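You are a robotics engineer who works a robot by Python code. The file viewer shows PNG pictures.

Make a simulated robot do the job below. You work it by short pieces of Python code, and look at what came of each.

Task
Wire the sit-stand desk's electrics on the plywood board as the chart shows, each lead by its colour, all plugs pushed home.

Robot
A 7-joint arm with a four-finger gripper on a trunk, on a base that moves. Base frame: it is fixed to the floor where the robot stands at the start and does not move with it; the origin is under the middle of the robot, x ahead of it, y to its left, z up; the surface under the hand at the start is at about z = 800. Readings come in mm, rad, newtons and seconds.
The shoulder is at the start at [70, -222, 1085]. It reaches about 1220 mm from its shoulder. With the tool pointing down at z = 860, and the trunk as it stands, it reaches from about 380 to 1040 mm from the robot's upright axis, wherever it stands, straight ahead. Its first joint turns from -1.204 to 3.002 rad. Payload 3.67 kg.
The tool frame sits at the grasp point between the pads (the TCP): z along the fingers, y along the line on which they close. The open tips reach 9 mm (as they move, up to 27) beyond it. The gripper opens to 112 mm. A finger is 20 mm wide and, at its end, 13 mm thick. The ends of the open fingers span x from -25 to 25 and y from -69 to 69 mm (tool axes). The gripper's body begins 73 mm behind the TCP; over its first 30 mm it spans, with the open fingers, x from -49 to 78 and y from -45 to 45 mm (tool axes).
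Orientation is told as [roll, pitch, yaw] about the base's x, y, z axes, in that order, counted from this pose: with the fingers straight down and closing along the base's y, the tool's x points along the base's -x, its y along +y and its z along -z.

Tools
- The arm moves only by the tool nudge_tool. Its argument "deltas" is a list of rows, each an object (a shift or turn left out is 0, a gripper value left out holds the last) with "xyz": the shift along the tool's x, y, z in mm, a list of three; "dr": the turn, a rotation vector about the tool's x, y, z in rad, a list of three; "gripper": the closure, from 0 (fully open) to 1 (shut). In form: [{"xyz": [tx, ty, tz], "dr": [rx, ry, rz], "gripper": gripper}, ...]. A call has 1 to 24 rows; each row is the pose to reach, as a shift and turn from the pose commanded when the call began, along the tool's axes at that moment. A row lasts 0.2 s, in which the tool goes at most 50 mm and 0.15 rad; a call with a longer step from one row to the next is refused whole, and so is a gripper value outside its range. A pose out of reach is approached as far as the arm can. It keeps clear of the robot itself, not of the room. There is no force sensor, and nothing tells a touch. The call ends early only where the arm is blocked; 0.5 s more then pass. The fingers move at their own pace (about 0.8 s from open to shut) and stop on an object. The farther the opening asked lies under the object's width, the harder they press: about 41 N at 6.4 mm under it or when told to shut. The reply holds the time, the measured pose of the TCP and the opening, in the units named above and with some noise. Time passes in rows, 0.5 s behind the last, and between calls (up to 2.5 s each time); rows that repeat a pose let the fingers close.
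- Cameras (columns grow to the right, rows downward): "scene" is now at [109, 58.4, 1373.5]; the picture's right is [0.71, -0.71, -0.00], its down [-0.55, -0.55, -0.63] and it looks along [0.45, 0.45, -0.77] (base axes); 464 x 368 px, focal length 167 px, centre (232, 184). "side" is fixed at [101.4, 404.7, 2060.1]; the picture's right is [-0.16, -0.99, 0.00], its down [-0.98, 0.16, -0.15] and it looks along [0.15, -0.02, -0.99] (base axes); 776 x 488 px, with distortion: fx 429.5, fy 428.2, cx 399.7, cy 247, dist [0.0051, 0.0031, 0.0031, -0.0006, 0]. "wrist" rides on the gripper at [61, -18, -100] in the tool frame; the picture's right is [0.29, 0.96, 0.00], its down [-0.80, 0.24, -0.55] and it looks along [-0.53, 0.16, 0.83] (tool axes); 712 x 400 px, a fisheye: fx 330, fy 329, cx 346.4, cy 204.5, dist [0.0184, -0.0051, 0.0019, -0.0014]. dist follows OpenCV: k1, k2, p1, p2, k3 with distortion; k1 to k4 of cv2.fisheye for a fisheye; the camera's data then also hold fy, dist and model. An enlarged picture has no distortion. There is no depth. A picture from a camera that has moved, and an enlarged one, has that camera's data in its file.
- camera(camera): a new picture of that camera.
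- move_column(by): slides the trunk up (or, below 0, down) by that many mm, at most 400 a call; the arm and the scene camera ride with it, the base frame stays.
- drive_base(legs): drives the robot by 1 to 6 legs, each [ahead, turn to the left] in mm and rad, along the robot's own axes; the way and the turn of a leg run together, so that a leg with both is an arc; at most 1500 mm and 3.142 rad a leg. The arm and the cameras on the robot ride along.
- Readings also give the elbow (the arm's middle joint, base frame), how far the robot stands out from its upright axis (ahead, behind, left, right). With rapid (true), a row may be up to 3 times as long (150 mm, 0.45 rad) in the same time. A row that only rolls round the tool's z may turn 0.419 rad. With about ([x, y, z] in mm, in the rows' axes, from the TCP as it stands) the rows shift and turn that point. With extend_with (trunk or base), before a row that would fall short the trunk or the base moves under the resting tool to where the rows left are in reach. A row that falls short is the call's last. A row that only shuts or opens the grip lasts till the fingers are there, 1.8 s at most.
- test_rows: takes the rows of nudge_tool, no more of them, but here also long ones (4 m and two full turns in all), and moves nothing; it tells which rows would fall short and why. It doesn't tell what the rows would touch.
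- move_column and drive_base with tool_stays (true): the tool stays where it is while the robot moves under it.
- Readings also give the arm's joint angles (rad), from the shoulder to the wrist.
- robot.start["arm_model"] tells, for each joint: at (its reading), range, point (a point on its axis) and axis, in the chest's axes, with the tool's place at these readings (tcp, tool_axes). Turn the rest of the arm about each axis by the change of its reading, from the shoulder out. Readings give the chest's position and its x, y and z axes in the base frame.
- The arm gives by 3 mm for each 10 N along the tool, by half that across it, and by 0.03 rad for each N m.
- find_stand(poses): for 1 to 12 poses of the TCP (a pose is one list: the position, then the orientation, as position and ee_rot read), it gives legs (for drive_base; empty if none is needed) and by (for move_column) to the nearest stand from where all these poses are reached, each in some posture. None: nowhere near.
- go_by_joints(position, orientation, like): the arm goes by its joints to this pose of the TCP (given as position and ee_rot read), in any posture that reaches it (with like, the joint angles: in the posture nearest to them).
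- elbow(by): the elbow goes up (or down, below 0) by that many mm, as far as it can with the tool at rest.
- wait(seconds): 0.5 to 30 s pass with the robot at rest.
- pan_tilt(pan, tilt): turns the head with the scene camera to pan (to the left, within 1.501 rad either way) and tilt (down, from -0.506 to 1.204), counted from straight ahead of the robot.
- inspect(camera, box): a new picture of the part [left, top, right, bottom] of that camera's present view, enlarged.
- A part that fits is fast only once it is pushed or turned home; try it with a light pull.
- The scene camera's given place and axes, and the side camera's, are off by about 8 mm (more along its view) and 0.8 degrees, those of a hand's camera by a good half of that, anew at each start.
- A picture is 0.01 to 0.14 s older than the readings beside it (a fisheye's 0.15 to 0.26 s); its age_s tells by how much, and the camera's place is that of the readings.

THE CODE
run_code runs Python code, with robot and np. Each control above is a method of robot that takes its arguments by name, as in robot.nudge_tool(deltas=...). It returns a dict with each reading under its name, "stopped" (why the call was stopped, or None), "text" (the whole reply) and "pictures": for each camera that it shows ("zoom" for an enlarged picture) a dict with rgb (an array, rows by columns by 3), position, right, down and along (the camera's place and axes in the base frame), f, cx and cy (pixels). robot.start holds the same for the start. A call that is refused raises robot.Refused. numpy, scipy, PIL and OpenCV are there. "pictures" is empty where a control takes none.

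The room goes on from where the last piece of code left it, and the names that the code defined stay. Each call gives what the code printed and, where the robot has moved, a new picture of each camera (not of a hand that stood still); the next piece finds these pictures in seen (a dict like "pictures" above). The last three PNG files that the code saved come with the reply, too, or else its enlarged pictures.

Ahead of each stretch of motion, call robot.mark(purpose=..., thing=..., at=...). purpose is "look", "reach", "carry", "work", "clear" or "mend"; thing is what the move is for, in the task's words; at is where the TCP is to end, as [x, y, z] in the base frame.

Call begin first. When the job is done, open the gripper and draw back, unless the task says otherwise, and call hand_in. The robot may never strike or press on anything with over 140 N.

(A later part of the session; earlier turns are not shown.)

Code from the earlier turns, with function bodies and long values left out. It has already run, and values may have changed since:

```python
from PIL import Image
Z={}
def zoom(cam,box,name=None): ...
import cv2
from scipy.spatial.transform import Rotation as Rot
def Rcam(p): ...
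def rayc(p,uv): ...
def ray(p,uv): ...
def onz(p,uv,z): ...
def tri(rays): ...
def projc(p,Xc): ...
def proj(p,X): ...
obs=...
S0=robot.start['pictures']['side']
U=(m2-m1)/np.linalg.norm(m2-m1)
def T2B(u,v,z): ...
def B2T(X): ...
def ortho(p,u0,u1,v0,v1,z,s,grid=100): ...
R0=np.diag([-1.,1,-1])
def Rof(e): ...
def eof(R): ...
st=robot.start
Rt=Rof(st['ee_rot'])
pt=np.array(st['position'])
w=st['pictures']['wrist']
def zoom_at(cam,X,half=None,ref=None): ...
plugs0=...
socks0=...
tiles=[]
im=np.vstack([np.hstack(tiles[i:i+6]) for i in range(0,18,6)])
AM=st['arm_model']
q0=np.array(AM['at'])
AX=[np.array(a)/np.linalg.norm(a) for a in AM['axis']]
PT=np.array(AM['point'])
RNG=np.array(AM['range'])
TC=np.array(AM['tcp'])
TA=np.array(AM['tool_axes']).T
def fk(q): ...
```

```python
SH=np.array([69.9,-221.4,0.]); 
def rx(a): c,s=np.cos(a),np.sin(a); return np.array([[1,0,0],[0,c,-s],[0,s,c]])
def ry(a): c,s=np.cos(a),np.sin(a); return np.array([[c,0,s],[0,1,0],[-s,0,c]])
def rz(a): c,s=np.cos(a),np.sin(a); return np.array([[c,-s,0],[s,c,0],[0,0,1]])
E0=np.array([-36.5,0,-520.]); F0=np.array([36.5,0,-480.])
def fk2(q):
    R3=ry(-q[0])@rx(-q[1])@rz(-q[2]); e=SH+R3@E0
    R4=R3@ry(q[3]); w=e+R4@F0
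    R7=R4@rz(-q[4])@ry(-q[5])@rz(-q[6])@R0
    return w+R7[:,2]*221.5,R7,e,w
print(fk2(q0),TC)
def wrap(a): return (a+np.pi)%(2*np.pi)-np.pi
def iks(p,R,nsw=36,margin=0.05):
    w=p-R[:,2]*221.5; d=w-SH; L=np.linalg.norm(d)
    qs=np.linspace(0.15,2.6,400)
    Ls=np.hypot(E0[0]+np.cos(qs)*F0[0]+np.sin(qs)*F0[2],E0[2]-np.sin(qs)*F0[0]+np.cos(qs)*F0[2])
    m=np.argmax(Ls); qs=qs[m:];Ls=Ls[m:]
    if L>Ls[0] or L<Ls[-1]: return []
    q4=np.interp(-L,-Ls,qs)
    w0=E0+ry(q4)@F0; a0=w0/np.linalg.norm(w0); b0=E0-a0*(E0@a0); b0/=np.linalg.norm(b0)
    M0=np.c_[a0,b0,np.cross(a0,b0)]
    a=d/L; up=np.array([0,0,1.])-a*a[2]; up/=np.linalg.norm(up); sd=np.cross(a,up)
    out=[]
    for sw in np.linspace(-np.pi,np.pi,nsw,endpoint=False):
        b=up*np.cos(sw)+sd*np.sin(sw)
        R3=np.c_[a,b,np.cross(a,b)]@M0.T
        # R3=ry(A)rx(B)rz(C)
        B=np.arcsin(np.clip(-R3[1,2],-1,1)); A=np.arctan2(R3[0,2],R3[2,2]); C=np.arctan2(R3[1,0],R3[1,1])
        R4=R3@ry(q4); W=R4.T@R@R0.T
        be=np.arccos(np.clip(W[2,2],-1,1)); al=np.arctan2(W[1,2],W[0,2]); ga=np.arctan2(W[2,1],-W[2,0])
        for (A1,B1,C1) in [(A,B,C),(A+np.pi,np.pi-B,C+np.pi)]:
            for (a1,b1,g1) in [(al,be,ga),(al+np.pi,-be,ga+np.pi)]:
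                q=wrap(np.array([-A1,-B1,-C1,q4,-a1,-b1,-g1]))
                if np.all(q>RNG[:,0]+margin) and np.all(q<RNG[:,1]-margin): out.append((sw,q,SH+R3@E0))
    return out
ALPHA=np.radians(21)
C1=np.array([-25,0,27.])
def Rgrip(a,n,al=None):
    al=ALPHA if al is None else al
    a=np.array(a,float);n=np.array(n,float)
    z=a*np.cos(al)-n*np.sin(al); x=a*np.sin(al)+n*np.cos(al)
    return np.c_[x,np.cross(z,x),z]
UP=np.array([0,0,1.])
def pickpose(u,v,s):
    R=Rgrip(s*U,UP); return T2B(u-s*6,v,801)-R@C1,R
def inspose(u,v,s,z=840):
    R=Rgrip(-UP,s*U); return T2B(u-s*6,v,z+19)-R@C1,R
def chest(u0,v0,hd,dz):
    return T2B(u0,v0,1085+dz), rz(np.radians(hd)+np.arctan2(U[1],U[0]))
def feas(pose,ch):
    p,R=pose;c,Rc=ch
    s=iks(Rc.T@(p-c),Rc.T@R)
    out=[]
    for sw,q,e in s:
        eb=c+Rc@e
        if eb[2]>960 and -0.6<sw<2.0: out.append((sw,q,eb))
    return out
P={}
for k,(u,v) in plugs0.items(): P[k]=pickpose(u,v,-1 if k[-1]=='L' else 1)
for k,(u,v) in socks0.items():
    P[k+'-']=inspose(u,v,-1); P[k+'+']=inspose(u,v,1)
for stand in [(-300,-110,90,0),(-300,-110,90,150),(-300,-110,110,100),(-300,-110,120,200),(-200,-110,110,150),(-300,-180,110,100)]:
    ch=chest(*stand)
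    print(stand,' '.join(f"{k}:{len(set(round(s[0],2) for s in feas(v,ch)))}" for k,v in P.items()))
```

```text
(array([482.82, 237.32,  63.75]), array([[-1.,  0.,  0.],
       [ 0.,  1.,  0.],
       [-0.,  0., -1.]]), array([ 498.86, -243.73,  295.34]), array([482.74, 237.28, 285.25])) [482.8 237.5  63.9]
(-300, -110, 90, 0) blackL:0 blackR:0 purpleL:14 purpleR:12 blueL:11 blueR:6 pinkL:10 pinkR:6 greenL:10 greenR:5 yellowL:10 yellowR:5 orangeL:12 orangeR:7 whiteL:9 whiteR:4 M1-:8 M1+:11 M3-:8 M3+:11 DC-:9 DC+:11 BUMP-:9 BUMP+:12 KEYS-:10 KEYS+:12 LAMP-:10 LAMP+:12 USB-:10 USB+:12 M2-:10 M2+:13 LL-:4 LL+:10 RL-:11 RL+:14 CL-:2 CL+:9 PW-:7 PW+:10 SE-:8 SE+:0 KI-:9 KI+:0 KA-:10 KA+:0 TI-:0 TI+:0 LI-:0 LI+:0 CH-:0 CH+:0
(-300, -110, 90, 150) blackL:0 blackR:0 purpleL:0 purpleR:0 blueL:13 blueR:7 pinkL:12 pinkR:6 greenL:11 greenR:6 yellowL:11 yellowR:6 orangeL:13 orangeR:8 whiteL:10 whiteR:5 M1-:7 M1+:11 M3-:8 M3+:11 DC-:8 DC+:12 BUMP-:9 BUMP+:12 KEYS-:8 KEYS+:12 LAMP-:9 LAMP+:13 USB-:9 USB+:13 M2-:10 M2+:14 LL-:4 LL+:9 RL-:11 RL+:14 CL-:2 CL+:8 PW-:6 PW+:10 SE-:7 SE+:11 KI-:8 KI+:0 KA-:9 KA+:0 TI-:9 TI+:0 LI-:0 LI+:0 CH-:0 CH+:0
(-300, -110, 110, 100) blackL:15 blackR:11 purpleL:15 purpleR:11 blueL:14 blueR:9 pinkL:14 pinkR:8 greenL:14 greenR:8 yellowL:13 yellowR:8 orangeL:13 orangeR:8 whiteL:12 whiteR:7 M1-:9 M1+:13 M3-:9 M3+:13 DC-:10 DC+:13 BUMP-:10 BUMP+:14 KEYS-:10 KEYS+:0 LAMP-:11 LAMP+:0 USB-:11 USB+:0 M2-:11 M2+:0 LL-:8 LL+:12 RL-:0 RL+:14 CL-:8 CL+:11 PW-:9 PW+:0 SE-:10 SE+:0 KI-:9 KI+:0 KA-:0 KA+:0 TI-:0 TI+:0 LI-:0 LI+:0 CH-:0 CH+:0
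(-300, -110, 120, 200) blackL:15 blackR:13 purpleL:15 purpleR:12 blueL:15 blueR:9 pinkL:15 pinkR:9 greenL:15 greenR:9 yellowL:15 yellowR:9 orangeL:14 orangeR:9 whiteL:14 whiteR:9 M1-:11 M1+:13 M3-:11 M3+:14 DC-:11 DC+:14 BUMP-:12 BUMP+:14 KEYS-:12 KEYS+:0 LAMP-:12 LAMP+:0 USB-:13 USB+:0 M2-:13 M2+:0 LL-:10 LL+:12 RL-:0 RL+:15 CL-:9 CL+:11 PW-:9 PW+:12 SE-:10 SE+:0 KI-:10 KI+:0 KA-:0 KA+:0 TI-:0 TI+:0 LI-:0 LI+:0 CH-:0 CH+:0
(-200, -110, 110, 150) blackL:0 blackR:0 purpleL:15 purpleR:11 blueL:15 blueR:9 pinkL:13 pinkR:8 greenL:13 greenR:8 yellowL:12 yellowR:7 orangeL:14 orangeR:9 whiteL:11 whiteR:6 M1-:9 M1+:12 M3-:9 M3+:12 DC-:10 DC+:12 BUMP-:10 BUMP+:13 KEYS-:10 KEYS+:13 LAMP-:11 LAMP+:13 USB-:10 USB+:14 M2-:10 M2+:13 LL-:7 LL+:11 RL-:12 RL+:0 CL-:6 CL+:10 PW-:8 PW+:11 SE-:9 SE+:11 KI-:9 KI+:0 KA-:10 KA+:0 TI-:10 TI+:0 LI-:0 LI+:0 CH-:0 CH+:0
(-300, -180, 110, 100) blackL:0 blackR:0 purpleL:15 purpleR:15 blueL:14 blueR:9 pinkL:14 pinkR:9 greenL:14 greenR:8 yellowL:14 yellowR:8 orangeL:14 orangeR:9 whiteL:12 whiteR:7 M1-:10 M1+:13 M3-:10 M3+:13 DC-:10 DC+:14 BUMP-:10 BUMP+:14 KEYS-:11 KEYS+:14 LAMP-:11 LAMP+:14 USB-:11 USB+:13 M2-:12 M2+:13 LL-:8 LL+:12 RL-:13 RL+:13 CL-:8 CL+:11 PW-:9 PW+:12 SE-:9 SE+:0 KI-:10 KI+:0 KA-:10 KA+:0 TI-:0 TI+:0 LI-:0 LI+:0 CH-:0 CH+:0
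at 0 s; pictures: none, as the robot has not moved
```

```python
for stand in [(-270,-240,90,0),(-270,-240,90,-80),(-300,-250,90,0),(-270,-200,80,0),(-270,-260,95,0)]:
    ch=chest(*stand)
    print(stand,' '.join(f"{k}:{len(set(round(s[0],2) for s in feas(v,ch)))}" for k,v in P.items()))
ch=chest(-270,-240,90,0)
for k in ['whiteL','whiteR','greenL','greenR','USB-','USB+','CH-','CH+','CL+','M1-']:
    c,Rc=ch;p,R=P[k]
    print(k)
    for sw,q,e in iks(Rc.T@(p-c),Rc.T@R,nsw=18):
        if -0.8<sw<1.8: print('   ',round(sw,2),q,B2T(c+Rc@e))
# chart top, door frame etc.
print(B2T(tri([ray(S0,(363,178)),ray(st['pictures']['scene'],(234,113))])[0]))
print(B2T(tri([ray(S0,(458,24)),ray(st['pictures']['scene'],(364,112))])[0]))
for uv in [(437,335),(470,382),(505,258),(455,365)]: print(B2T(onz(S0,uv,100)),B2T(onz(S0,uv,300)))
print('door',B2T(onz(Z['s7'],(160,235),0)),B2T(onz(Z['s7'],(495,485),0)))
```

```text
L:9 yellowR:4 orangeL:11 orangeR:7 whiteL:8 whiteR:3 M1-:5 M1+:10 M3-:6 M3+:10 DC-:7 DC+:11 BUMP-:8 BUMP+:11 KEYS-:8 KEYS+:11 LAMP-:9 LAMP+:11 USB-:9 USB+:12 M2-:9 M2+:12 LL-:0 LL+:9 RL-:10 RL+:13 CL-:0 CL+:8 PW-:3 PW+:9 SE-:6 SE+:10 KI-:8 KI+:11 KA-:8 KA+:11 TI-:9 TI+:12 LI-:10 LI+:12 CH-:11 CH+:13
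(-270, -260, 95, 0) blackL:0 blackR:0 purpleL:0 purpleR:0 blueL:14 blueR:8 pinkL:11 pinkR:7 greenL:11 greenR:6 yellowL:11 yellowR:6 orangeL:12 orangeR:9 whiteL:10 whiteR:5 M1-:8 M1+:11 M3-:9 M3+:11 DC-:9 DC+:12 BUMP-:9 BUMP+:12 KEYS-:10 KEYS+:12 LAMP-:10 LAMP+:12 USB-:10 USB+:13 M2-:11 M2+:13 LL-:5 LL+:11 RL-:12 RL+:14 CL-:5 CL+:10 PW-:7 PW+:11 SE-:9 SE+:11 KI-:9 KI+:12 KA-:10 KA+:12 TI-:10 TI+:13 LI-:11 LI+:13 CH-:11 CH+:14
whiteL
    0.35 [ 2.08 -0.16  0.48  1.66  1.62 -0.78  0.44] [-145.9   291.97 1305.8 ]
    0.35 [ 2.08 -0.16  0.48  1.66 -1.52  0.78 -2.7 ] [-145.9   291.97 1305.8 ]
    0.7 [ 1.94  0.05  0.72  1.66  1.36 -0.51  0.47] [ -47.29  325.05 1247.95]
    0.7 [ 1.94  0.05  0.72  1.66 -1.78  0.51 -2.67] [ -47.29  325.05 1247.95]
    1.05 [ 1.75  0.21  0.99  1.66  0.84 -0.27  0.79] [  30.79  339.71 1159.33]
    1.05 [ 1.75  0.21  0.99  1.66 -2.3   0.27 -2.35] [  30.79  339.71 1159.33]
    1.4 [ 1.52  0.31  1.3   1.66 -0.49 -0.22  1.92] [  78.92  334.17 1050.62]
    1.4 [ 1.52  0.31  1.3   1.66  2.65  0.22 -1.22] [  78.92  334.17 1050.62]
    1.75 [ 1.26  0.34  1.63  1.66 -1.24 -0.43  2.47] [ 91.28 309.11 934.93]
    1.75 [ 1.26  0.34  1.63  1.66  1.9   0.43 -0.67] [ 91.28 309.11 934.93]
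whiteR
    0.0 [ 2.18 -0.35  0.23  1.7  -1.05 -1.4  -0.4 ] [-233.79  249.3  1333.08]
    0.0 [ 2.18 -0.35  0.23  1.7   2.09  1.4   2.74] [-233.79  249.3  1333.08]
    0.35 [ 2.09 -0.11  0.45  1.7  -1.27 -1.65 -0.29] [-121.97  293.12 1312.54]
    0.35 [ 2.09 -0.11  0.45  1.7   1.87  1.65  2.85] [-121.97  293.12 1312.54]
    0.7 [ 1.95  0.1   0.7   1.7  -1.48 -1.92 -0.24] [ -19.54  322.37 1253.39]
    0.7 [1.95 0.1  0.7  1.7  1.66 1.92 2.9 ] [ -19.54  322.37 1253.39]
greenL
    0.0 [ 2.03 -0.27  0.13  1.37  1.58 -1.1   0.7 ] [-193.32  293.09 1275.36]
    0.0 [ 2.03 -0.27  0.13  1.37 -1.56  1.1  -2.44] [-193.32  293.09 1275.36]
    0.35 [ 1.98 -0.07  0.4   1.37  1.29 -0.87  0.73] [ -98.35  318.97 1258.4 ]
    0.35 [ 1.98 -0.07  0.4   1.37 -1.85  0.87 -2.41] [ -98.35  318.97 1258.4 ]
    0.7 [ 1.87  0.11  0.68  1.37  0.92 -0.67  0.88] [ -12.66  334.8  1209.56]
    0.7 [ 1.87  0.11  0.68  1.37 -2.22  0.67 -2.26] [ -12.66  334.8  1209.56]
    1.05 [ 1.71  0.26  0.99  1.37  0.39 -0.53  1.2 ] [  53.4   338.68 1134.73]
    1.05 [ 1.71  0.26  0.99  1.37 -2.75  0.53 -1.94] [  53.4   338.68 1134.73]
    1.4 [ 1.5   0.34  1.33  1.37 -0.27 -0.51  1.66] [  91.86  330.14 1042.94]
    1.75 [ 1.28  0.35  1.68  1.37 -0.84 -0.64  2.02] [ 98.09 310.2  945.26]
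    1.75 [ 1.28  0.35  1.68  1.37  2.3   0.64 -1.12] [ 98.09 310.2  945.26]
greenR
    0.0 [ 2.07 -0.24  0.13  1.47 -1.15 -1.41 -0.57] [-176.26  290.05 1294.05]
    0.0 [ 2.07 -0.24  0.13  1.47  1.99  1.41  2.57] [-176.26  290.05 1294.05]
    0.35 [ 2.01 -0.02  0.39  1.47 -1.4  -1.64 -0.5 ] [ -73.79  314.3  1275.93]
    0.35 [ 2.01 -0.02  0.39  1.47  1.74  1.64  2.64] [ -73.79  314.3  1275.93]
    0.7 [ 1.9   0.17  0.66  1.47 -1.65 -1.88 -0.49] [  18.48  327.87 1223.78]
    0.7 [1.9  0.17 0.66 1.47 1.49 1.88 2.66] [  18.48  327.87 1223.78]
USB-
    0.0 [ 2.53 -0.29  0.39  1.91 -0.46 -0.79  2.42] [-211.78  142.76 1468.7 ]
    0.0 [ 2.53 -0.29  0.39  1.91  2.68  0.79 -0.73] [-211.78  142.76 1468.7 ]
    0.35 [ 2.4  -0.05  0.58  1.91 -0.84 -0.97  2.72] [ -94.88  203.61 1445.46]
    0.35 [ 2.4  -0.05  0.58  1.91  2.3   0.97 -0.42] [ -94.88  203.61 1445.46]
    0.7 [ 2.22  0.16  0.81  1.91 -1.12 -1.22  2.9 ] [   8.02  256.93 1378.55]
    0.7 [ 2.22  0.16  0.81  1.91  2.02  1.22 -0.24] [   8.02  256.93 1378.55]
    1.05 [ 1.99  0.32  1.08  1.91  1.81  1.5  -0.14] [  84.5   296.29 1276.04]
    1.4 [ 1.72  0.41  1.4   1.91  1.63  1.79 -0.09] [ 125.36  316.94 1150.28]
USB+
    0.0 [ 2.55 -0.08  0.12  2.07  0.76 -0.54 -2.09] [ -95.46  150.08 1493.68]
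    0.0 [ 2.55 -0.08  0.12  2.07 -2.39  0.54  1.05] [ -95.46  150.08 1493.68]
    0.35 [ 2.48  0.2   0.32  2.07  0.03 -0.42 -1.47] [  43.42  170.28 1468.94]
    0.7 [ 2.35  0.46  0.56  2.07 -0.71 -0.53 -0.82] [ 165.6   187.79 1397.68]
    0.7 [2.35 0.46 0.56 2.07 2.43 0.53 2.33] [ 165.6   187.79 1397.68]
    1.05 [ 2.13  0.68  0.88  2.07 -1.12 -0.78 -0.5 ] [ 256.32  200.49 1288.51]
    1.05 [2.13 0.68 0.88 2.07 2.02 0.78 2.64] [ 256.32  200.49 1288.51]
    1.05 [-1.01  2.46 -2.26  2.07 -1.12 -0.78 -0.5 ] [ 256.32  200.49 1288.51]
    1.05 [-1.01  2.46 -2.26  2.07  2.02  0.78  2.64] [ 256.32  200.49 1288.51]
    1.4 [ 1.78  0.81  1.32  2.07 -1.36 -1.07 -0.38] [ 304.65  206.87 1154.59]
    1.4 [1.78 0.81 1.32 2.07 1.78 1.07 2.76] [ 304.65  206.87 1154.59]
    1.75 [ 1.36  0.81  1.82  2.07 -1.54 -1.38 -0.34] [ 304.75  206.14 1012.08]
    1.75 [1.36 0.81 1.82 2.07 1.61 1.38 2.8 ] [ 304.75  206.14 1012.08]
CH-
    0.0 [ 2.67 -0.11  0.2   2.34 -0.77 -0.53  2.51] [-110.5    97.92 1527.79]
    0.0 [ 2.67 -0.11  0.2   2.34  2.38  0.53 -0.63] [-110.5    97.92 1527.79]
    0.35 [ 2.58  0.19  0.37  2.34 -1.13 -0.8   2.82] [  37.69  131.96 1500.98]
    0.35 [ 2.58  0.19  0.37  2.34  2.01  0.8  -0.32] [  37.69  131.96 1500.98]
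    0.7 [ 2.43  0.47  0.58  2.34  1.82  1.11 -0.18] [ 168.09  161.56 1423.79]
    1.05 [ 2.18  0.7   0.88  2.34  1.69  1.44 -0.12] [ 264.96  183.15 1305.51]
    1.05 [-0.96  2.44 -2.26  2.34  1.69  1.44 -0.12] [ 264.96  183.15 1305.51]
    1.4 [ 1.8   0.84  1.31  2.34  1.59  1.77 -0.09] [ 316.63  194.11 1160.43]
CH+
    -0.35 [ 2.58 -0.18 -0.38  2.34  1.12 -0.8  -2.83] [-129.96  133.86 1500.6 ]
    -0.35 [ 2.58 -0.18 -0.38  2.34 -2.02  0.8   0.31] [-129.96  133.86 1500.6 ]
    0.0 [ 2.67  0.11 -0.21  2.34  0.76 -0.53 -2.51] [  17.55   97.58 1527.38]
    0.0 [ 2.67  0.11 -0.21  2.34 -2.39  0.53  0.63] [  17.55   97.58 1527.38]
    0.35 [ 2.71  0.42 -0.06  2.34  0.02 -0.4  -1.82] [ 164.98   60.97 1500.6 ]
    0.7 [ 2.7   0.73  0.1   2.34 -0.73 -0.52 -1.11] [ 294.55   28.44 1423.47]
    0.7 [2.7  0.73 0.1  2.34 2.41 0.52 2.03] [ 294.55   28.44 1423.47]
    1.05 [ 2.6   1.03  0.35  2.34 -1.11 -0.79 -0.78] [ 390.62    3.91 1305.31]
    1.05 [2.6  1.03 0.35 2.34 2.03 0.79 2.36] [ 390.62    3.91 1305.31]
    1.4 [ 2.13  1.28  0.94  2.34 -1.3  -1.1  -0.64] [ 441.62   -9.66 1160.36]
    1.4 [2.13 1.28 0.94 2.34 1.84 1.1  2.51] [ 441.62   -9.66 1160.36]
    1.4 [-1.01  1.86 -2.2   2.34 -1.3  -1.1  -0.64] [ 441.62   -9.66 1160.36]
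    1.4 [-1.01  1.86 -2.2   2.34  1.84  1.1   2.51] [ 441.62   -9.66 1160.36]
    1.75 [ 0.99  1.28  2.21  2.34 -1.44 -1.42 -0.57] [ 441.38  -10.62 1006.11]
    1.75 [0.99 1.28 2.21 2.34 1.71 1.42 2.58] [ 441.38  -10.62 1006.11]
CL+
    0.35 [ 2.43 -0.29  0.84  1.87 -0.28 -0.33 -0.54] [-224.04  169.38 1439.55]
    0.7 [ 2.21 -0.13  1.02  1.87 -1.01 -0.51  0.03] [-146.31  252.77 1373.73]
    1.05 [ 1.96 -0.01  1.22  1.87 -1.35 -0.78  0.22] [ -88.44  314.5  1272.89]
    1.05 [ 1.96 -0.01  1.22  1.87  1.79  0.78 -2.92] [ -88.44  314.5  1272.89]
    1.4 [ 1.7   0.05  1.45  1.87 -1.57 -1.07  0.26] [ -57.42  347.14 1149.2 ]
    1.4 [ 1.7   0.05  1.45  1.87  1.57  1.07 -2.88] [ -57.42  347.14 1149.2 ]
    1.75 [ 1.43  0.05  1.69  1.87 -1.75 -1.36  0.23] [ -56.98  346.73 1017.56]
    1.75 [ 1.43  0.05  1.69  1.87  1.39  1.36 -2.91] [ -56.98  346.73 1017.56]
M1-
    0.7 [ 2.11 -0.22  0.96  1.5  -0.96 -1.35  2.94] [-189.45  271.4  1323.68]
    0.7 [ 2.11 -0.22  0.96  1.5   2.18  1.35 -0.2 ] [-189.45  271.4  1323.68]
    1.05 [ 1.9  -0.11  1.19  1.5   1.92  1.57 -0.09] [-138.43  319.35 1240.24]
    1.4 [ 1.68 -0.05  1.44  1.5   1.68  1.81 -0.03] [-111.13  344.71 1137.88]
[  27.05  608.56 1107.81]
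[ 468.79  637.76 1096.53]
[-198.26  165.78  100.  ] [-199.07  185.88  300.  ]
[-284.47  -66.28  100.  ] [-276.48  -22.51  300.  ]
[268.08 101.38 100.  ] [219.69 128.05 300.  ]
[-261.34   27.9   100.  ] [-255.71   62.06  300.  ]
door [-606.99   -8.84    0.  ] [-613.99 -432.48    0.  ]
at 0 s; pictures: none, as the robot has not moved
```

```python
LOG=[]
def rd(r):
    global last
    last=r; LOG.append({k:v for k,v in r.items() if k not in('pictures','text')})
    if r.get('stopped'): print('STOPPED',r['stopped'])
    return r
last=st
robot.mark(purpose='reach',thing='white lead',at=T2B(-537,165,1148).round().tolist())
r=rd(robot.drive_base(legs=[[-349,0.249],[0,0.733]])); print(r['text'])
r=rd(robot.pan_tilt(pan=0.03,tilt=0.8)); print(r['text'])
print(B2T(r['position']),B2T(r['chest position']))
```

```text
time_s: 4.6
position: [-274.2, 489.6, 1148.1]
ee_rot: [0.001, 0.0, 0.979]
gripper_width: 112.1
joint angles: [2.173, 0.113, 1.573, 1.799, 2.169, 1.506, -1.475]
elbow: [133.9, 236.6, 1379.3]
trunk travel left (down, up): [-533.0, 307.0]
robot x, y, heading: [-348.0, -47.8, 0.978]
stands out: [587.0, 280.0, 315.0, 311.0]
chest position: [-345.4, -43.5, 1086.1]
chest axes: [[0.5575, 0.8302, -0.0002], [-0.8302, 0.5575, 0.0003], [0.0004, 0.0, 1.0]]
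head pan, tilt: [0.784, 0.885]
time_s: 6.1
position: [-274.3, 489.7, 1148.0]
ee_rot: [0.001, 0.0, 0.979]
gripper_width: 112.1
joint angles: [2.173, 0.113, 1.573, 1.799, 2.169, 1.506, -1.475]
elbow: [133.9, 236.6, 1379.3]
trunk travel left (down, up): [-533.0, 307.0]
robot x, y, heading: [-348.0, -47.8, 0.978]
stands out: [587.0, 280.0, 315.0, 311.0]
chest position: [-345.6, -43.4, 1086.1]
chest axes: [[0.5578, 0.83, -0.0002], [-0.83, 0.5578, 0.0001], [0.0002, 0.0001, 1.0]]
head pan, tilt: [0.03, 0.799]
[-536.59  164.68 1148.  ] [-219.95 -270.08 1086.1 ]
at 6 s; pictures: scene, wrist, side
```

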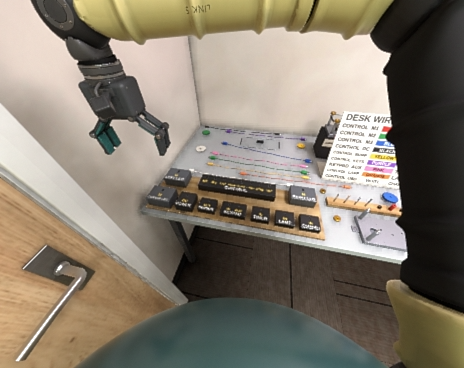

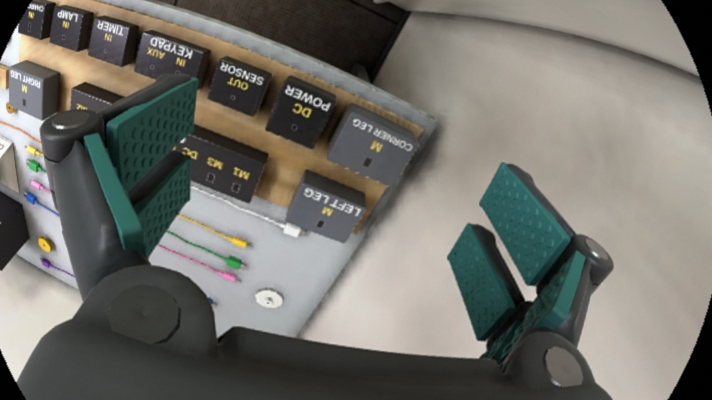

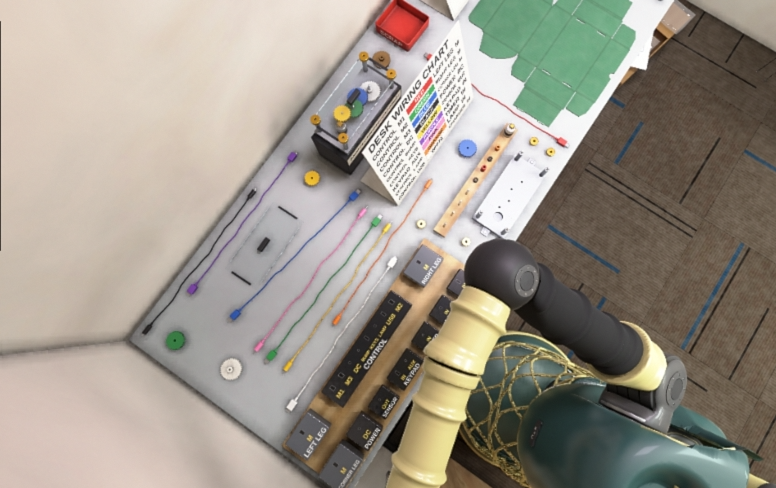

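```python
from scipy.optimize import least_squares, minimize
from scipy import ndimage as ndi
KIND={'M1':'M','M3':'M','M2':'M','LL':'M','RL':'M','CL':'M','DC':'D','LAMP':'D','PW':'D','LI':'D','BUMP':'J','SE':'J','KA':'J','TI':'J','KEYS':'U','USB':'U','KI':'U','CH':'U'}
def outline(kind,n=48):
    if kind in 'DJ':
        r={'D':3.72,'J':2.7}[kind]; t=np.linspace(0,2*np.pi,n,endpoint=False); N=np.c_[np.cos(t),np.sin(t)]; return r*N,N
    a,b={'M':(5.0,7.0),'U':(3.2,7.1)}[kind]; s=np.linspace(-0.8,0.8,n//4); o=np.ones_like(s)
    return np.r_[np.c_[a*o,b*s],np.c_[-a*o,b*s],np.c_[a*s,b*o],np.c_[a*s,-b*o]], np.r_[np.c_[o,0*o],np.c_[-o,0*o],np.c_[0*o,o],np.c_[0*o,-o]]
CAL={'side':np.zeros(6),'scene':np.zeros(6),'wrist':np.zeros(6)}
def corr(p,cam,c=None):
    c=CAL[cam] if c is None else c
    R=Rcam(p); q=dict(p); q['position']=np.array(p['position'])+R@c[:3]; R2=R@Rot.from_rotvec(c[3:]).as_matrix()
    q['right'],q['down'],q['along']=R2.T; return q
def find_sock(p,X,kind,rng=12):
    "p: picture (corrected); returns pixel of the centre, score, patch"
    T=B2T(X); s=8; h=rng+10
    im=ortho(p,T[0]-h,T[0]+h,T[1]-h,T[1]+h,T[2],s,grid=0)
    g=ndi.gaussian_filter(im.astype(float).min(axis=2),1.0)
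    pts,N=outline(kind)
    def sc(d):
        d=np.atleast_2d(d)
        def smp(Q):
            x=(Q[None,:,0]+d[:,None,0]+h)*s; y=(h-Q[None,:,1]-d[:,None,1])*s
            return ndi.map_coordinates(g,[y,x],order=1,mode='nearest')
        c=smp(pts); a=smp(pts+1.5*N); b=smp(pts-1.5*N)
        return c,a,b
    gg=np.stack(np.meshgrid(np.arange(-rng,rng,0.35),np.arange(-rng,rng,0.35)),-1).reshape(-1,2)
    c,a,b=sc(gg); v=np.clip(c-np.maximum(a,b),-20,40).mean(1); d0=gg[np.argmax(v)]
    f=lambda d:-sc(d)[0].mean()
    d=minimize(f,d0,method='Nelder-Mead',options=dict(initial_simplex=d0+np.array([[0,0],[.2,0],[0,.2]]),xatol=.01,fatol=.01)).x
    if np.linalg.norm(d-d0)>0.6: d=d0
    c,a,b=sc(d); frac=float(((c-np.maximum(a,b))>6).mean())
    Xn=T2B(T[0]+d[0],T[1]+d[1],T[2])
    x=int((d[0]+h)*s);y=int((h-d[1])*s); cv2.circle(im,(x,y),3,(255,0,0),-1)
    return proj(p,Xn)[0],frac,cv2.resize(im,(150,150),interpolation=cv2.INTER_AREA),Xn
OBS=[]; FX={}
for k,(u,v) in socks0.items():
    uv,fr,im,Xn=find_sock(Z['k_'+k],T2B(u,v,840),KIND[k]); p=Z['k_'+k]
    OBS.append(dict(cam='side',view='s0',id=k,o=np.array(p['position']),R=Rcam(p),d=rayc(p,uv),f=p['f']))
    z={'LL':852,'RL':852,'CL':852,'PW':846}.get(k,840 if v>300 else 834)
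    FX[k]=onz(p,uv,z)
def tile(ts,n=9):
    ts=list(ts)
    while len(ts)%n: ts.append(np.zeros_like(ts[0]))
    return np.vstack([np.hstack(ts[i:i+n]) for i in range(0,len(ts),n)])
def see_socks(cam,ref,view,keys=None,rng=12,minfrac=0.8,add=True):
    tiles=[];out={}
    pc=corr(ref,cam);H,W=ref['rgb'].shape[:2]
    for k in (keys or list(socks0)):
        X=FX[k]; Xc=(X-pc['position'])@Rcam(pc)
        uv=proj(pc,X)[0]
        if Xc[2]<20 or not(8<uv[0]<W-8 and 8<uv[1]<H-8): continue
        dist=np.linalg.norm(Xc)
        try: p=zoom_at(cam,X,half=max(W/12,ref['f']*(rng+12)/dist*W/H),ref=pc)
        except Exception as e: continue
        uv,fr,im,Xn=find_sock(corr(p,cam),X,KIND[k],rng)
        cv2.putText(im,f'{k} {fr:.2f}',(2,12),0,0.45,(0,255,0) if fr>=minfrac else (255,0,0),1); tiles.append(im)
        if fr>=minfrac:
            out[k]=B2T(Xn-X)[:2]
            if add: OBS.append(dict(cam=cam,view=view,id=k,o=np.array(p['position']),R=Rcam(p),d=rayc(p,uv),f=p['f']))
    return tiles,out
t1,o1=see_socks('scene',seen['scene'],'c1',rng=18)
t2,o2=see_socks('wrist',seen['wrist'],'w1',rng=18)
Image.fromarray(tile(t1+t2)).save('det.png'); print(o1);print(o2)
p=zoom_at('wrist',FX['PW'],ref=seen['wrist']); print({a:b for a,b in p.items() if a!='rgb'},p['rgb'].shape); print({a:b for a,b in seen['wrist'].items() if a!='rgb'})
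```

```text
{'M1': array([4.75, 4.13]), 'M3': array([5.88, 3.75]), 'DC': array([7.31, 3.49]), 'BUMP': array([8.49, 3.21]), 'KEYS': array([9.58, 2.85]), 'LAMP': array([10.94,  2.56]), 'USB': array([12.32,  2.33]), 'M2': array([13.62,  2.  ]), 'LL': array([1.26, 2.5 ]), 'RL': array([16.88, -1.5 ]), 'CL': array([ 0., -1.]), 'PW': array([ 4.56, -6.23]), 'SE': array([ 6.08, -3.98]), 'KI': array([ 8.31, -4.65]), 'KA': array([ 9.43, -4.92]), 'TI': array([11.7 , -5.52]), 'LI': array([13.94, -6.19]), 'CH': array([16.18, -6.6 ])}
{'M1': array([10.5 ,  0.25]), 'M3': array([11.13,  0.63]), 'LL': array([ 7.75, -3.37]), 'RL': array([16.87,  4.  ]), 'CL': array([ 8.5 , -5.03]), 'PW': array([ 8.72, -6.28]), 'SE': array([10.92, -3.68]), 'KA': array([12.61, -2.07]), 'TI': array([14.07, -1.09]), 'LI': array([15.72, -0.07]), 'CH': array([17.3 ,  1.22])}
{'position': array([-292.5,  429.6, 1247.6]), 'right': array([-0.96,  0.29,  0.  ]), 'down': array([0.25, 0.8 , 0.55]), 'along': array([ 0.16,  0.53, -0.83]), 'f': 1857.4, 'cx': 644.7, 'cy': 773.7, 'age_s': 0.161} (712, 712, 3)
{'position': array([-292.5,  429.6, 1247.6]), 'right': array([-0.96,  0.29,  0.  ]), 'down': array([0.25, 0.8 , 0.55]), 'along': array([ 0.16,  0.53, -0.83]), 'f': 330.0, 'cx': 346.4, 'cy': 204.5, 'fy': 329.0, 'dist': array([ 0.02, -0.01,  0.  , -0.  ]), 'model': 'fisheye', 'age_s': 0.161}
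at 6 s; pictures: det.png
```

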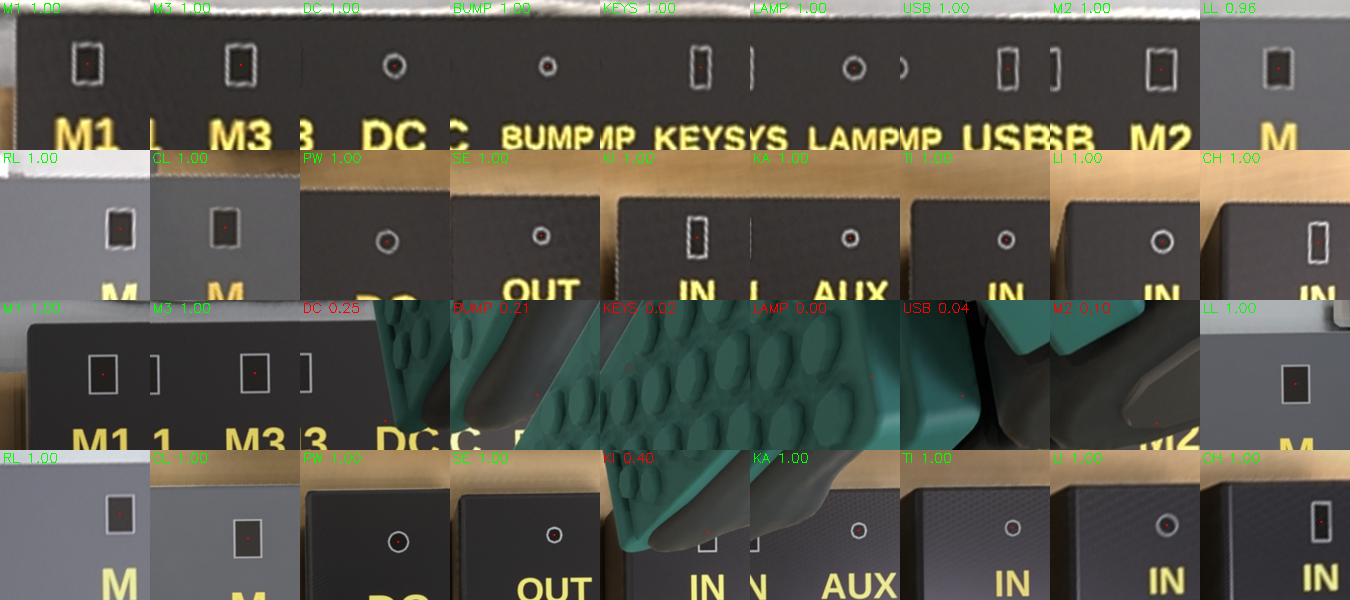

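```python
for k,v in obs.items():
    if k in KIND:
        n,uv=v[1]; p=Z[n]; X=onz(p,uv,FX[k][2])
        uv2,fr,im,Xn=find_sock(p,X,KIND[k],3)
        if fr>0.8: OBS.append(dict(cam='scene',view='c0',id=k,o=np.array(p['position']),R=Rcam(p),d=rayc(p,uv2),f=p['f']))
        else: print('skip',k,fr)
CTRL=['M1','M3','DC','BUMP','KEYS','LAMP','USB','M2']
VIEWC={}
EXTRA=[]
def bundle(verbose=True):
    ids=sorted(set(o['id'] for o in OBS)); ix={k:i for i,k in enumerate(ids)}
    views=sorted(set(o['view'] for o in OBS)); vx={k:i for i,k in enumerate(views)}
    cams=['side','scene','wrist']
    O=np.array([o['o'] for o in OBS]);RR=np.array([o['R'] for o in OBS]);D=np.array([o['d'] for o in OBS]);F=np.array([o['f']/o.get('sig',0.35) for o in OBS])
    ci=np.array([cams.index(o['cam']) for o in OBS]);ii=np.array([ix[o['id']] for o in OBS]);vi=np.array([vx[o['view']] for o in OBS])
    x0=np.r_[np.concatenate([CAL[c] for c in cams]),np.concatenate([FX[k] for k in ids]),np.zeros(6*len(views))]
    sig=np.array([[8,8,12,.014,.014,.014],[8,8,12,.014,.014,.014],[4,4,6,.008,.008,.008]])
    n=len(ids)
    def res(x,split=False):
        C=x[:18].reshape(3,6);X=x[18:18+3*n].reshape(-1,3);W=x[18+3*n:].reshape(-1,6)
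        c=C[ci]+W[vi]
        Xc=np.einsum('nji,nj->ni',RR,X[ii]-O)-c[:,:3]
        Xc=Rot.from_rotvec(-c[:,3:]).apply(Xc)
        e=(Xc[:,:2]/Xc[:,2:]-D[:,:2]/D[:,2:])*F[:,None]*(D[:,2:])
        r=[e.ravel(),(C/sig).ravel(),(W/np.array([.25,.25,.25,.0006,.0006,.0006])).ravel()]
        g=lambda k:X[ix[k]]
        zc=np.array([g(k)[2] for k in CTRL]); r.append((zc-zc.mean())/0.1)
        r.append(np.array([g('LL')[2]-g('RL')[2],g('LL')[2]-g('CL')[2],g('KI')[2]-g('KA')[2]])/0.1)
        for f in EXTRA: r.append(np.atleast_1d(f(C,g)).ravel())
        return e if split else np.concatenate(r)
    s=least_squares(res,x0,x_scale='jac',loss='soft_l1',f_scale=2.0)
    x=s.x; cov=np.linalg.inv(s.jac.T@s.jac); sd=np.sqrt(np.diag(cov))
    for i,c in enumerate(cams): CAL[c]=x[6*i:6*i+6].copy()
    for k in ids: FX[k]=x[18+3*ix[k]:21+3*ix[k]].copy()
    for k in views: VIEWC[k]=x[18+3*n+6*vx[k]:][:6].copy()
    e=res(x,True)
    if verbose:
        for i,c in enumerate(cams): print(c,CAL[c][:3],np.degrees(CAL[c][3:]),'sd',sd[6*i:6*i+3],np.degrees(sd[6*i+3:6*i+6]))
        for k in views: print(k,'rms',round(float(np.sqrt((e[vi==vx[k]]**2).mean())),2),int((vi==vx[k]).sum()),VIEWC[k][:3],VIEWC[k][3:]*1000)
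        for k in ids: print(k,B2T(FX[k]),sd[18+3*ix[k]:21+3*ix[k]])
bundle()
```

```text
skip LL 0.7708333333333334
side [ 3.05 -2.96  0.14] [-0.14  0.35 -0.19] sd [5.23 4.36 4.92] [0.16 0.22 0.16]
scene [ 0.37 -2.83 12.77] [-0.13 -0.25 -0.38] sd [3.   3.46 4.53] [0.13 0.1  0.11]
wrist [ 1.88 -0.39 -1.96] [-0.16 -0.17  0.45] sd [3.41 3.34 5.04] [0.14 0.12 0.13]
c0 rms 0.16 14 [-0.01 -0.01  0.01] [-0.01 -0.04  0.02]
c1 rms 0.16 18 [ 0.01  0.   -0.  ] [ 0.01  0.03 -0.03]
s0 rms 0.19 18 [ 0. -0.  0.] [-0.    0.01 -0.01]
w1 rms 0.17 11 [ 0.01 -0.   -0.  ] [-0.02 -0.02  0.04]
BUMP [-351.36  387.17  853.87] [3.64 4.08 4.82]
CH [-36.82 265.09 843.86] [3.19 3.54 4.79]
CL [-620.21  266.68  862.88] [3.77 4.4  4.8 ]
DC [-391.21  387.06  853.87] [3.68 4.14 4.82]
KA [-301.14  264.39  843.74] [3.4  3.86 4.79]
KEYS [-311.41  387.29  853.87] [3.61 4.02 4.82]
KI [-340.97  264.29  843.74] [3.44 3.93 4.79]
LAMP [-271.57  387.48  853.87] [3.57 3.96 4.82]
LI [-126.58  264.91  843.81] [3.25 3.64 4.79]
LL [-605.61  386.4   862.88] [3.92 4.53 4.8 ]
M1 [-470.93  386.83  853.88] [3.77 4.28 4.82]
M2 [-191.84  387.7   853.87] [3.5  3.85 4.82]
M3 [-431.12  386.97  853.85] [3.73 4.22 4.82]
PW [-515.46  266.91  851.87] [3.63 4.22 4.8 ]
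RL [-57.12 388.03 862.88] [3.41 3.7  4.8 ]
SE [-425.73  263.97  843.83] [3.53 4.06 4.8 ]
TI [-216.36  264.61  843.83] [3.32 3.75 4.79]
USB [-231.71  387.51  853.87] [3.54 3.9  4.82]
at 6 s; pictures: none, as the robot has not moved
```

```python
def pitchcon(C,g): return (np.linalg.norm(g('M2')-g('M1'))-280)/0.15
EXTRA.append(pitchcon); bundle(False); print(CAL, B2T(FX['M1']))
w=st['pictures']['wrist']
# mount of the wrist camera in the tool frame
RW=np.array([[0.29,0.96,0],[-0.80,0.24,-0.55],[-0.53,0.16,0.83]]).T
Rs=[Rof(st['ee_rot']).T@Rcam(w),Rof(last['ee_rot']).T@Rcam(seen['wrist'])]
ps=[Rof(st['ee_rot']).T@(w['position']-st['position']),Rof(last['ee_rot']).T@(seen['wrist']['position']-last['position'])]
print(np.round(Rs[0],4).tolist(),np.round(Rs[1],4).tolist(),ps)
def chestpose(r): return np.array(r['chest position']),np.array(r['chest axes']).T
def fkread(r):
    c,Rc=chestpose(r); p,R,e,w_=fk2(np.array(r['joint angles'])); return c+Rc@p,Rc@R
print(fkread(last)[0],last['position'])
def draw(p,segs,scale=1,col=(255,0,0),im=None):
    if im is None: im=cv2.resize(p['rgb'],None,fx=scale,fy=scale,interpolation=cv2.INTER_CUBIC)
    for s in segs:
        q=(proj(p,np.array(s))+0.5)*scale-0.5
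        cv2.polylines(im,[np.round(q*16).astype(np.int32)],False,col,1,cv2.LINE_AA,4)
    return im
def boxsegs(lo,hi):
    c=[np.array([x,y,z]) for x in(lo[0],hi[0]) for y in(lo[1],hi[1]) for z in(lo[2],hi[2])]
    return [np.array([c[i],c[j]]) for i in range(8) for j in range(i) if bin(i^j).count('1')==1]
pT=np.array(last['position']);RT=Rof(last['ee_rot'])
p=corr(zoom('scene',[55,55,185,160]),'scene')
segs=boxsegs((-49,-45,-160),(49,45,-73))
for sx in(1,-1):
    for sy in(1,-1): segs+=[np.array([[5*sx,56*sy,-36],[5*sx,56*sy,9],[25*sx,56*sy,9],[25*sx,56*sy,-36]])]
im=draw(p,[s@RT.T+pT for s in segs],2.5); Image.fromarray(im).save('ov.png')
```

```text
{'side': array([ 1.3 , -3.51, -1.57, -0.  ,  0.  , -0.  ]), 'scene': array([-0.86, -4.31, 14.54, -0.  , -0.  , -0.01]), 'wrist': array([ 3.09,  2.27,  0.4 , -0.  , -0.  ,  0.01])} [-473.43  390.38  852.24]
[[0.2884, -0.7972, -0.5304], [0.9575, 0.2396, 0.1605], [-0.0008, -0.5541, 0.8324]] [[0.2889, -0.7975, -0.5297], [0.9574, 0.24, 0.1608], [-0.0011, -0.5536, 0.8328]] [array([  62.32,  -18.04, -100.04]), array([ 60.03, -18.32, -99.62])]
[-273.3   490.12 1149.75] [-274.3, 489.7, 1148.0]
at 6 s; pictures: ov.png
```

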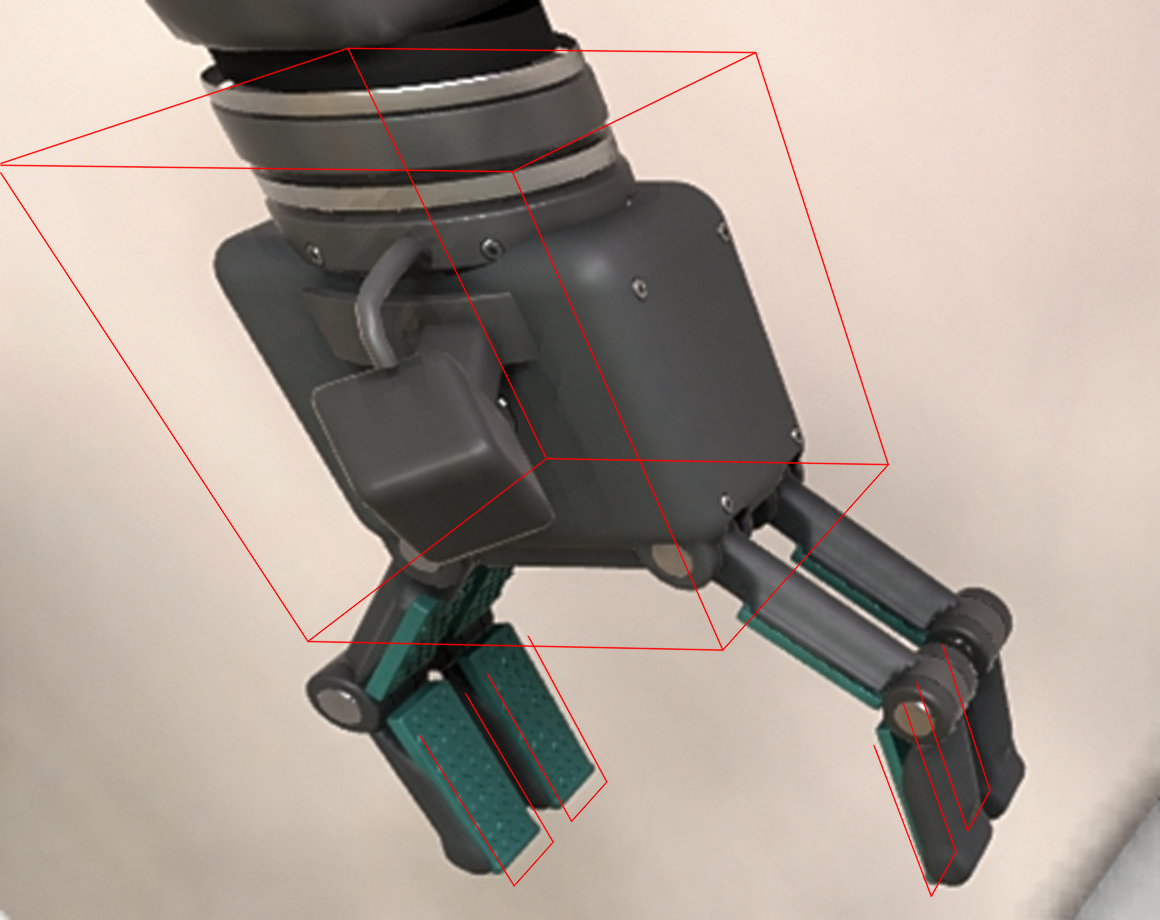

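```python
ph=np.radians(16.8); th=np.arcsin(0.5540)
rgt=np.array([np.sin(ph),np.cos(ph),0]); alg=np.array([-np.cos(ph)*np.sin(th),np.sin(ph)*np.sin(th),np.cos(th)])
RW=np.c_[rgt,np.cross(alg,rgt),alg]; PW_=np.array([60.9,-18.3,-100.]); print(RW.T)
def toolpose(wp):
    R=Rcam(wp)@RW.T; return np.array(wp['position'])-R@PW_,R
pT,RT=toolpose(seen['wrist']); print(pT,eof(RT))
a=zoom('scene',[85,105,180,165]); Z['tips1']=a
im=cv2.resize(a['rgb'],None,fx=3,fy=3,interpolation=cv2.INTER_CUBIC)
Image.fromarray(im).save('ov.png')
b=zoom('wrist',[130,60,230,220]); Z['wtipL']=b
c=zoom('wrist',[430,150,550,290]); Z['wtipR']=c
Image.fromarray(np.hstack([b['rgb'],c['rgb']])).save('ov2.png')
```

```text
[[ 0.29  0.96  0.  ]
 [-0.8   0.24 -0.55]
 [-0.53  0.16  0.83]]
[-273.91  490.39 1147.59] [0.   0.   0.98]
at 6 s; pictures: ov.png, ov2.png
```

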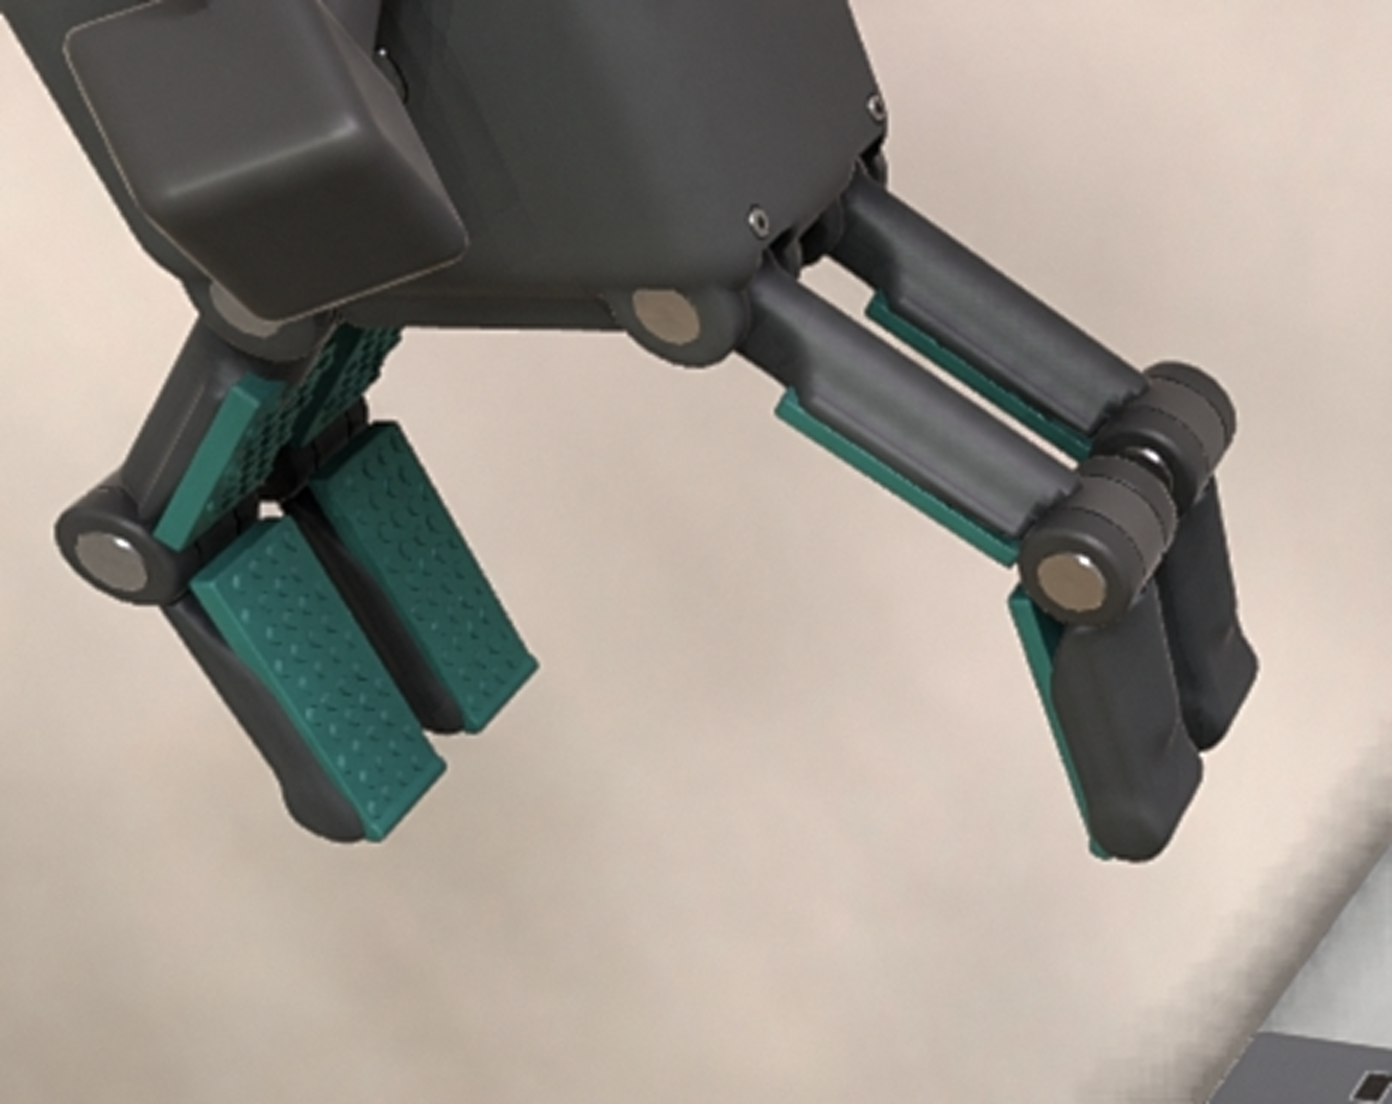

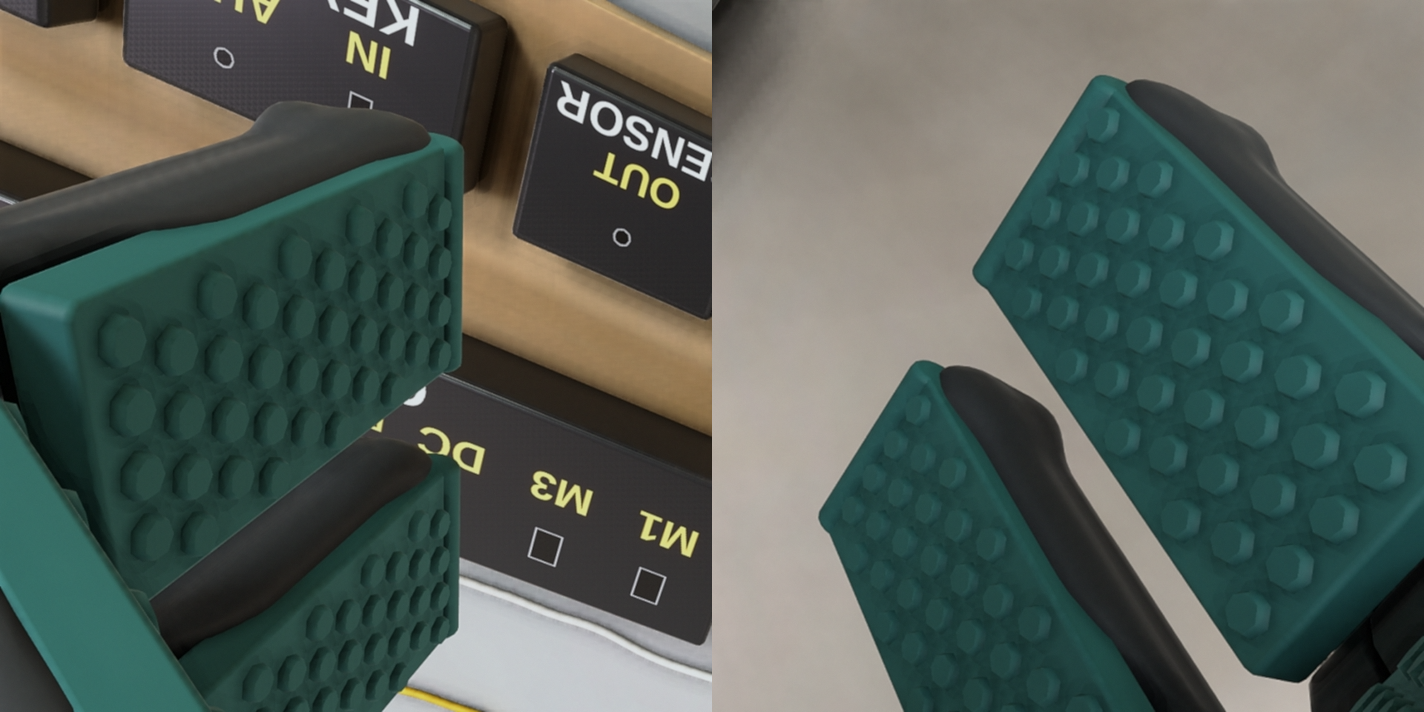

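```python
def addobs(cam,view,id,p,uv,sig=0.35): OBS.append(dict(cam=cam,view=view,id=id,o=np.array(p['position']),R=Rcam(p),d=rayc(p,uv),f=p['f'],sig=sig))
PADX=[24.7,5.3,-5.3,-24.7]
pT1,RT1=pT.copy(),RT.copy()
for i,uv in enumerate([(463,143),(461,368),(458,465),(457,632)]):
    addobs('wrist','w1',f'padm{i}',Z['wtipL'],uv,4); FX[f'padm{i}']=pT1+RT1@[PADX[i],-56,5]
for i,uv in enumerate([(384,76),(261,273),(207,361),(107,518)]):
    addobs('wrist','w1',f'padp{i}',Z['wtipR'],uv,4); FX[f'padp{i}']=pT1+RT1@[PADX[i],56,5]
for i,uv in enumerate([(381,840),(446,768),(477,732),(539,665)]):
    addobs('scene','c1',f'padp{i}',Z['tips1'],(np.array(uv)+.5)/3-.5,1.0)
addobs('scene','c1','padm0',Z['tips1'],(np.array((1092,855))+.5)/3-.5,1.5)
def padcon(C,g):
    Q=np.array([RT1.T@(g(f'pad{s}{i}')-pT1) for s in 'mp' for i in range(4)])
    return np.r_[(Q[:,0]-np.tile(PADX,2))/0.5,(Q[:,1]-np.repeat([-56,56],4))/0.6,(Q[:,2]-Q[:,2].mean())/0.3]
EXTRA.append(padcon); bundle()
for s in 'mp':
    for i in range(4): print(s,i,RT1.T@(FX[f'pad{s}{i}']-pT1))
print('cam in tool',PW_+RW@CAL['wrist'][:3])
```

```text
side [-1.12 -3.76  0.28] [-0.11  0.3  -0.09] sd [4.39 3.25 4.53] [0.16 0.21 0.11]
scene [-1.48 -5.03 17.32] [-0.16 -0.2  -0.31] sd [0.69 3.17 3.11] [0.13 0.07 0.07]
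wrist [2.46 3.25 3.45] [-0.16 -0.22  0.52] sd [0.41 2.38 3.58] [0.12 0.09 0.08]
c0 rms 0.16 14 [ 0.04 -0.02 -0.  ] [ 0.03  0.01 -0.  ]
c1 rms 0.21 23 [-0.04  0.01  0.01] [-0.04 -0.02 -0.01]
s0 rms 0.21 18 [-0. -0.  0.] [-0.    0.01 -0.  ]
w1 rms 0.24 19 [0.01 0.01 0.01] [-0.02 -0.02  0.04]
BUMP [-353.72  392.88  850.18] [0.54 0.75 4.31]
CH [-38.41 269.96 840.14] [0.72 0.88 4.29]
CL [-623.56  272.44  859.24] [0.53 0.64 4.31]
DC [-393.69  392.83  850.18] [0.54 0.73 4.31]
KA [-303.53  269.67  840.04] [0.52 0.7  4.27]
KEYS [-313.64  392.94  850.18] [0.54 0.76 4.31]
KI [-343.49  269.63  840.04] [0.52 0.7  4.27]
LAMP [-273.68  393.06  850.18] [0.54 0.79 4.31]
LI [-128.44  269.92  840.1 ] [0.64 0.81 4.29]
LL [-608.74  392.5   859.24] [0.61 0.77 4.31]
M1 [-473.66  392.73  850.19] [0.56 0.7  4.31]
M2 [-193.69  393.16  850.18] [0.54 0.84 4.31]
M3 [-433.72  392.81  850.16] [0.54 0.71 4.31]
PW [-518.5   272.53  848.2 ] [0.5  0.65 4.29]
RL [-58.6  393.28 859.23] [0.65 0.94 4.31]
SE [-428.5   269.44  840.13] [0.5  0.65 4.28]
TI [-218.5   269.76  840.12] [0.56 0.75 4.28]
USB [-233.7   393.04  850.18] [0.55 0.81 4.31]
padm0 [-477.23  150.52 1142.33] [0.38 0.36 4.29]
padm1 [-480.75  169.95 1142.39] [0.42 0.38 4.29]
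padm2 [-482.36  180.19 1142.36] [0.43 0.37 4.29]
padm3 [-485.78  199.53 1142.4 ] [0.45 0.4  4.29]
padp0 [-587.75  131.44 1142.53] [0.37 0.39 4.29]
padp1 [-591.12  150.7  1142.55] [0.36 0.41 4.29]
padp2 [-593.04  160.76 1142.51] [0.36 0.44 4.29]
padp3 [-596.22  180.36 1142.57] [0.36 0.44 4.29]
m 0 [ 24.8  -56.17   5.17]
m 1 [  5.06 -55.99   5.09]
m 2 [ -5.31 -56.15   5.11]
m 3 [-24.95 -56.06   5.06]
p 0 [24.86 55.99  5.18]
p 1 [ 5.31 56.04  5.15]
p 2 [-4.93 56.23  5.18]
p 3 [-24.78  56.04   5.11]
cam in tool [ 57.19 -14.61 -98.93]
at 6 s; pictures: none, as the robot has not moved
```

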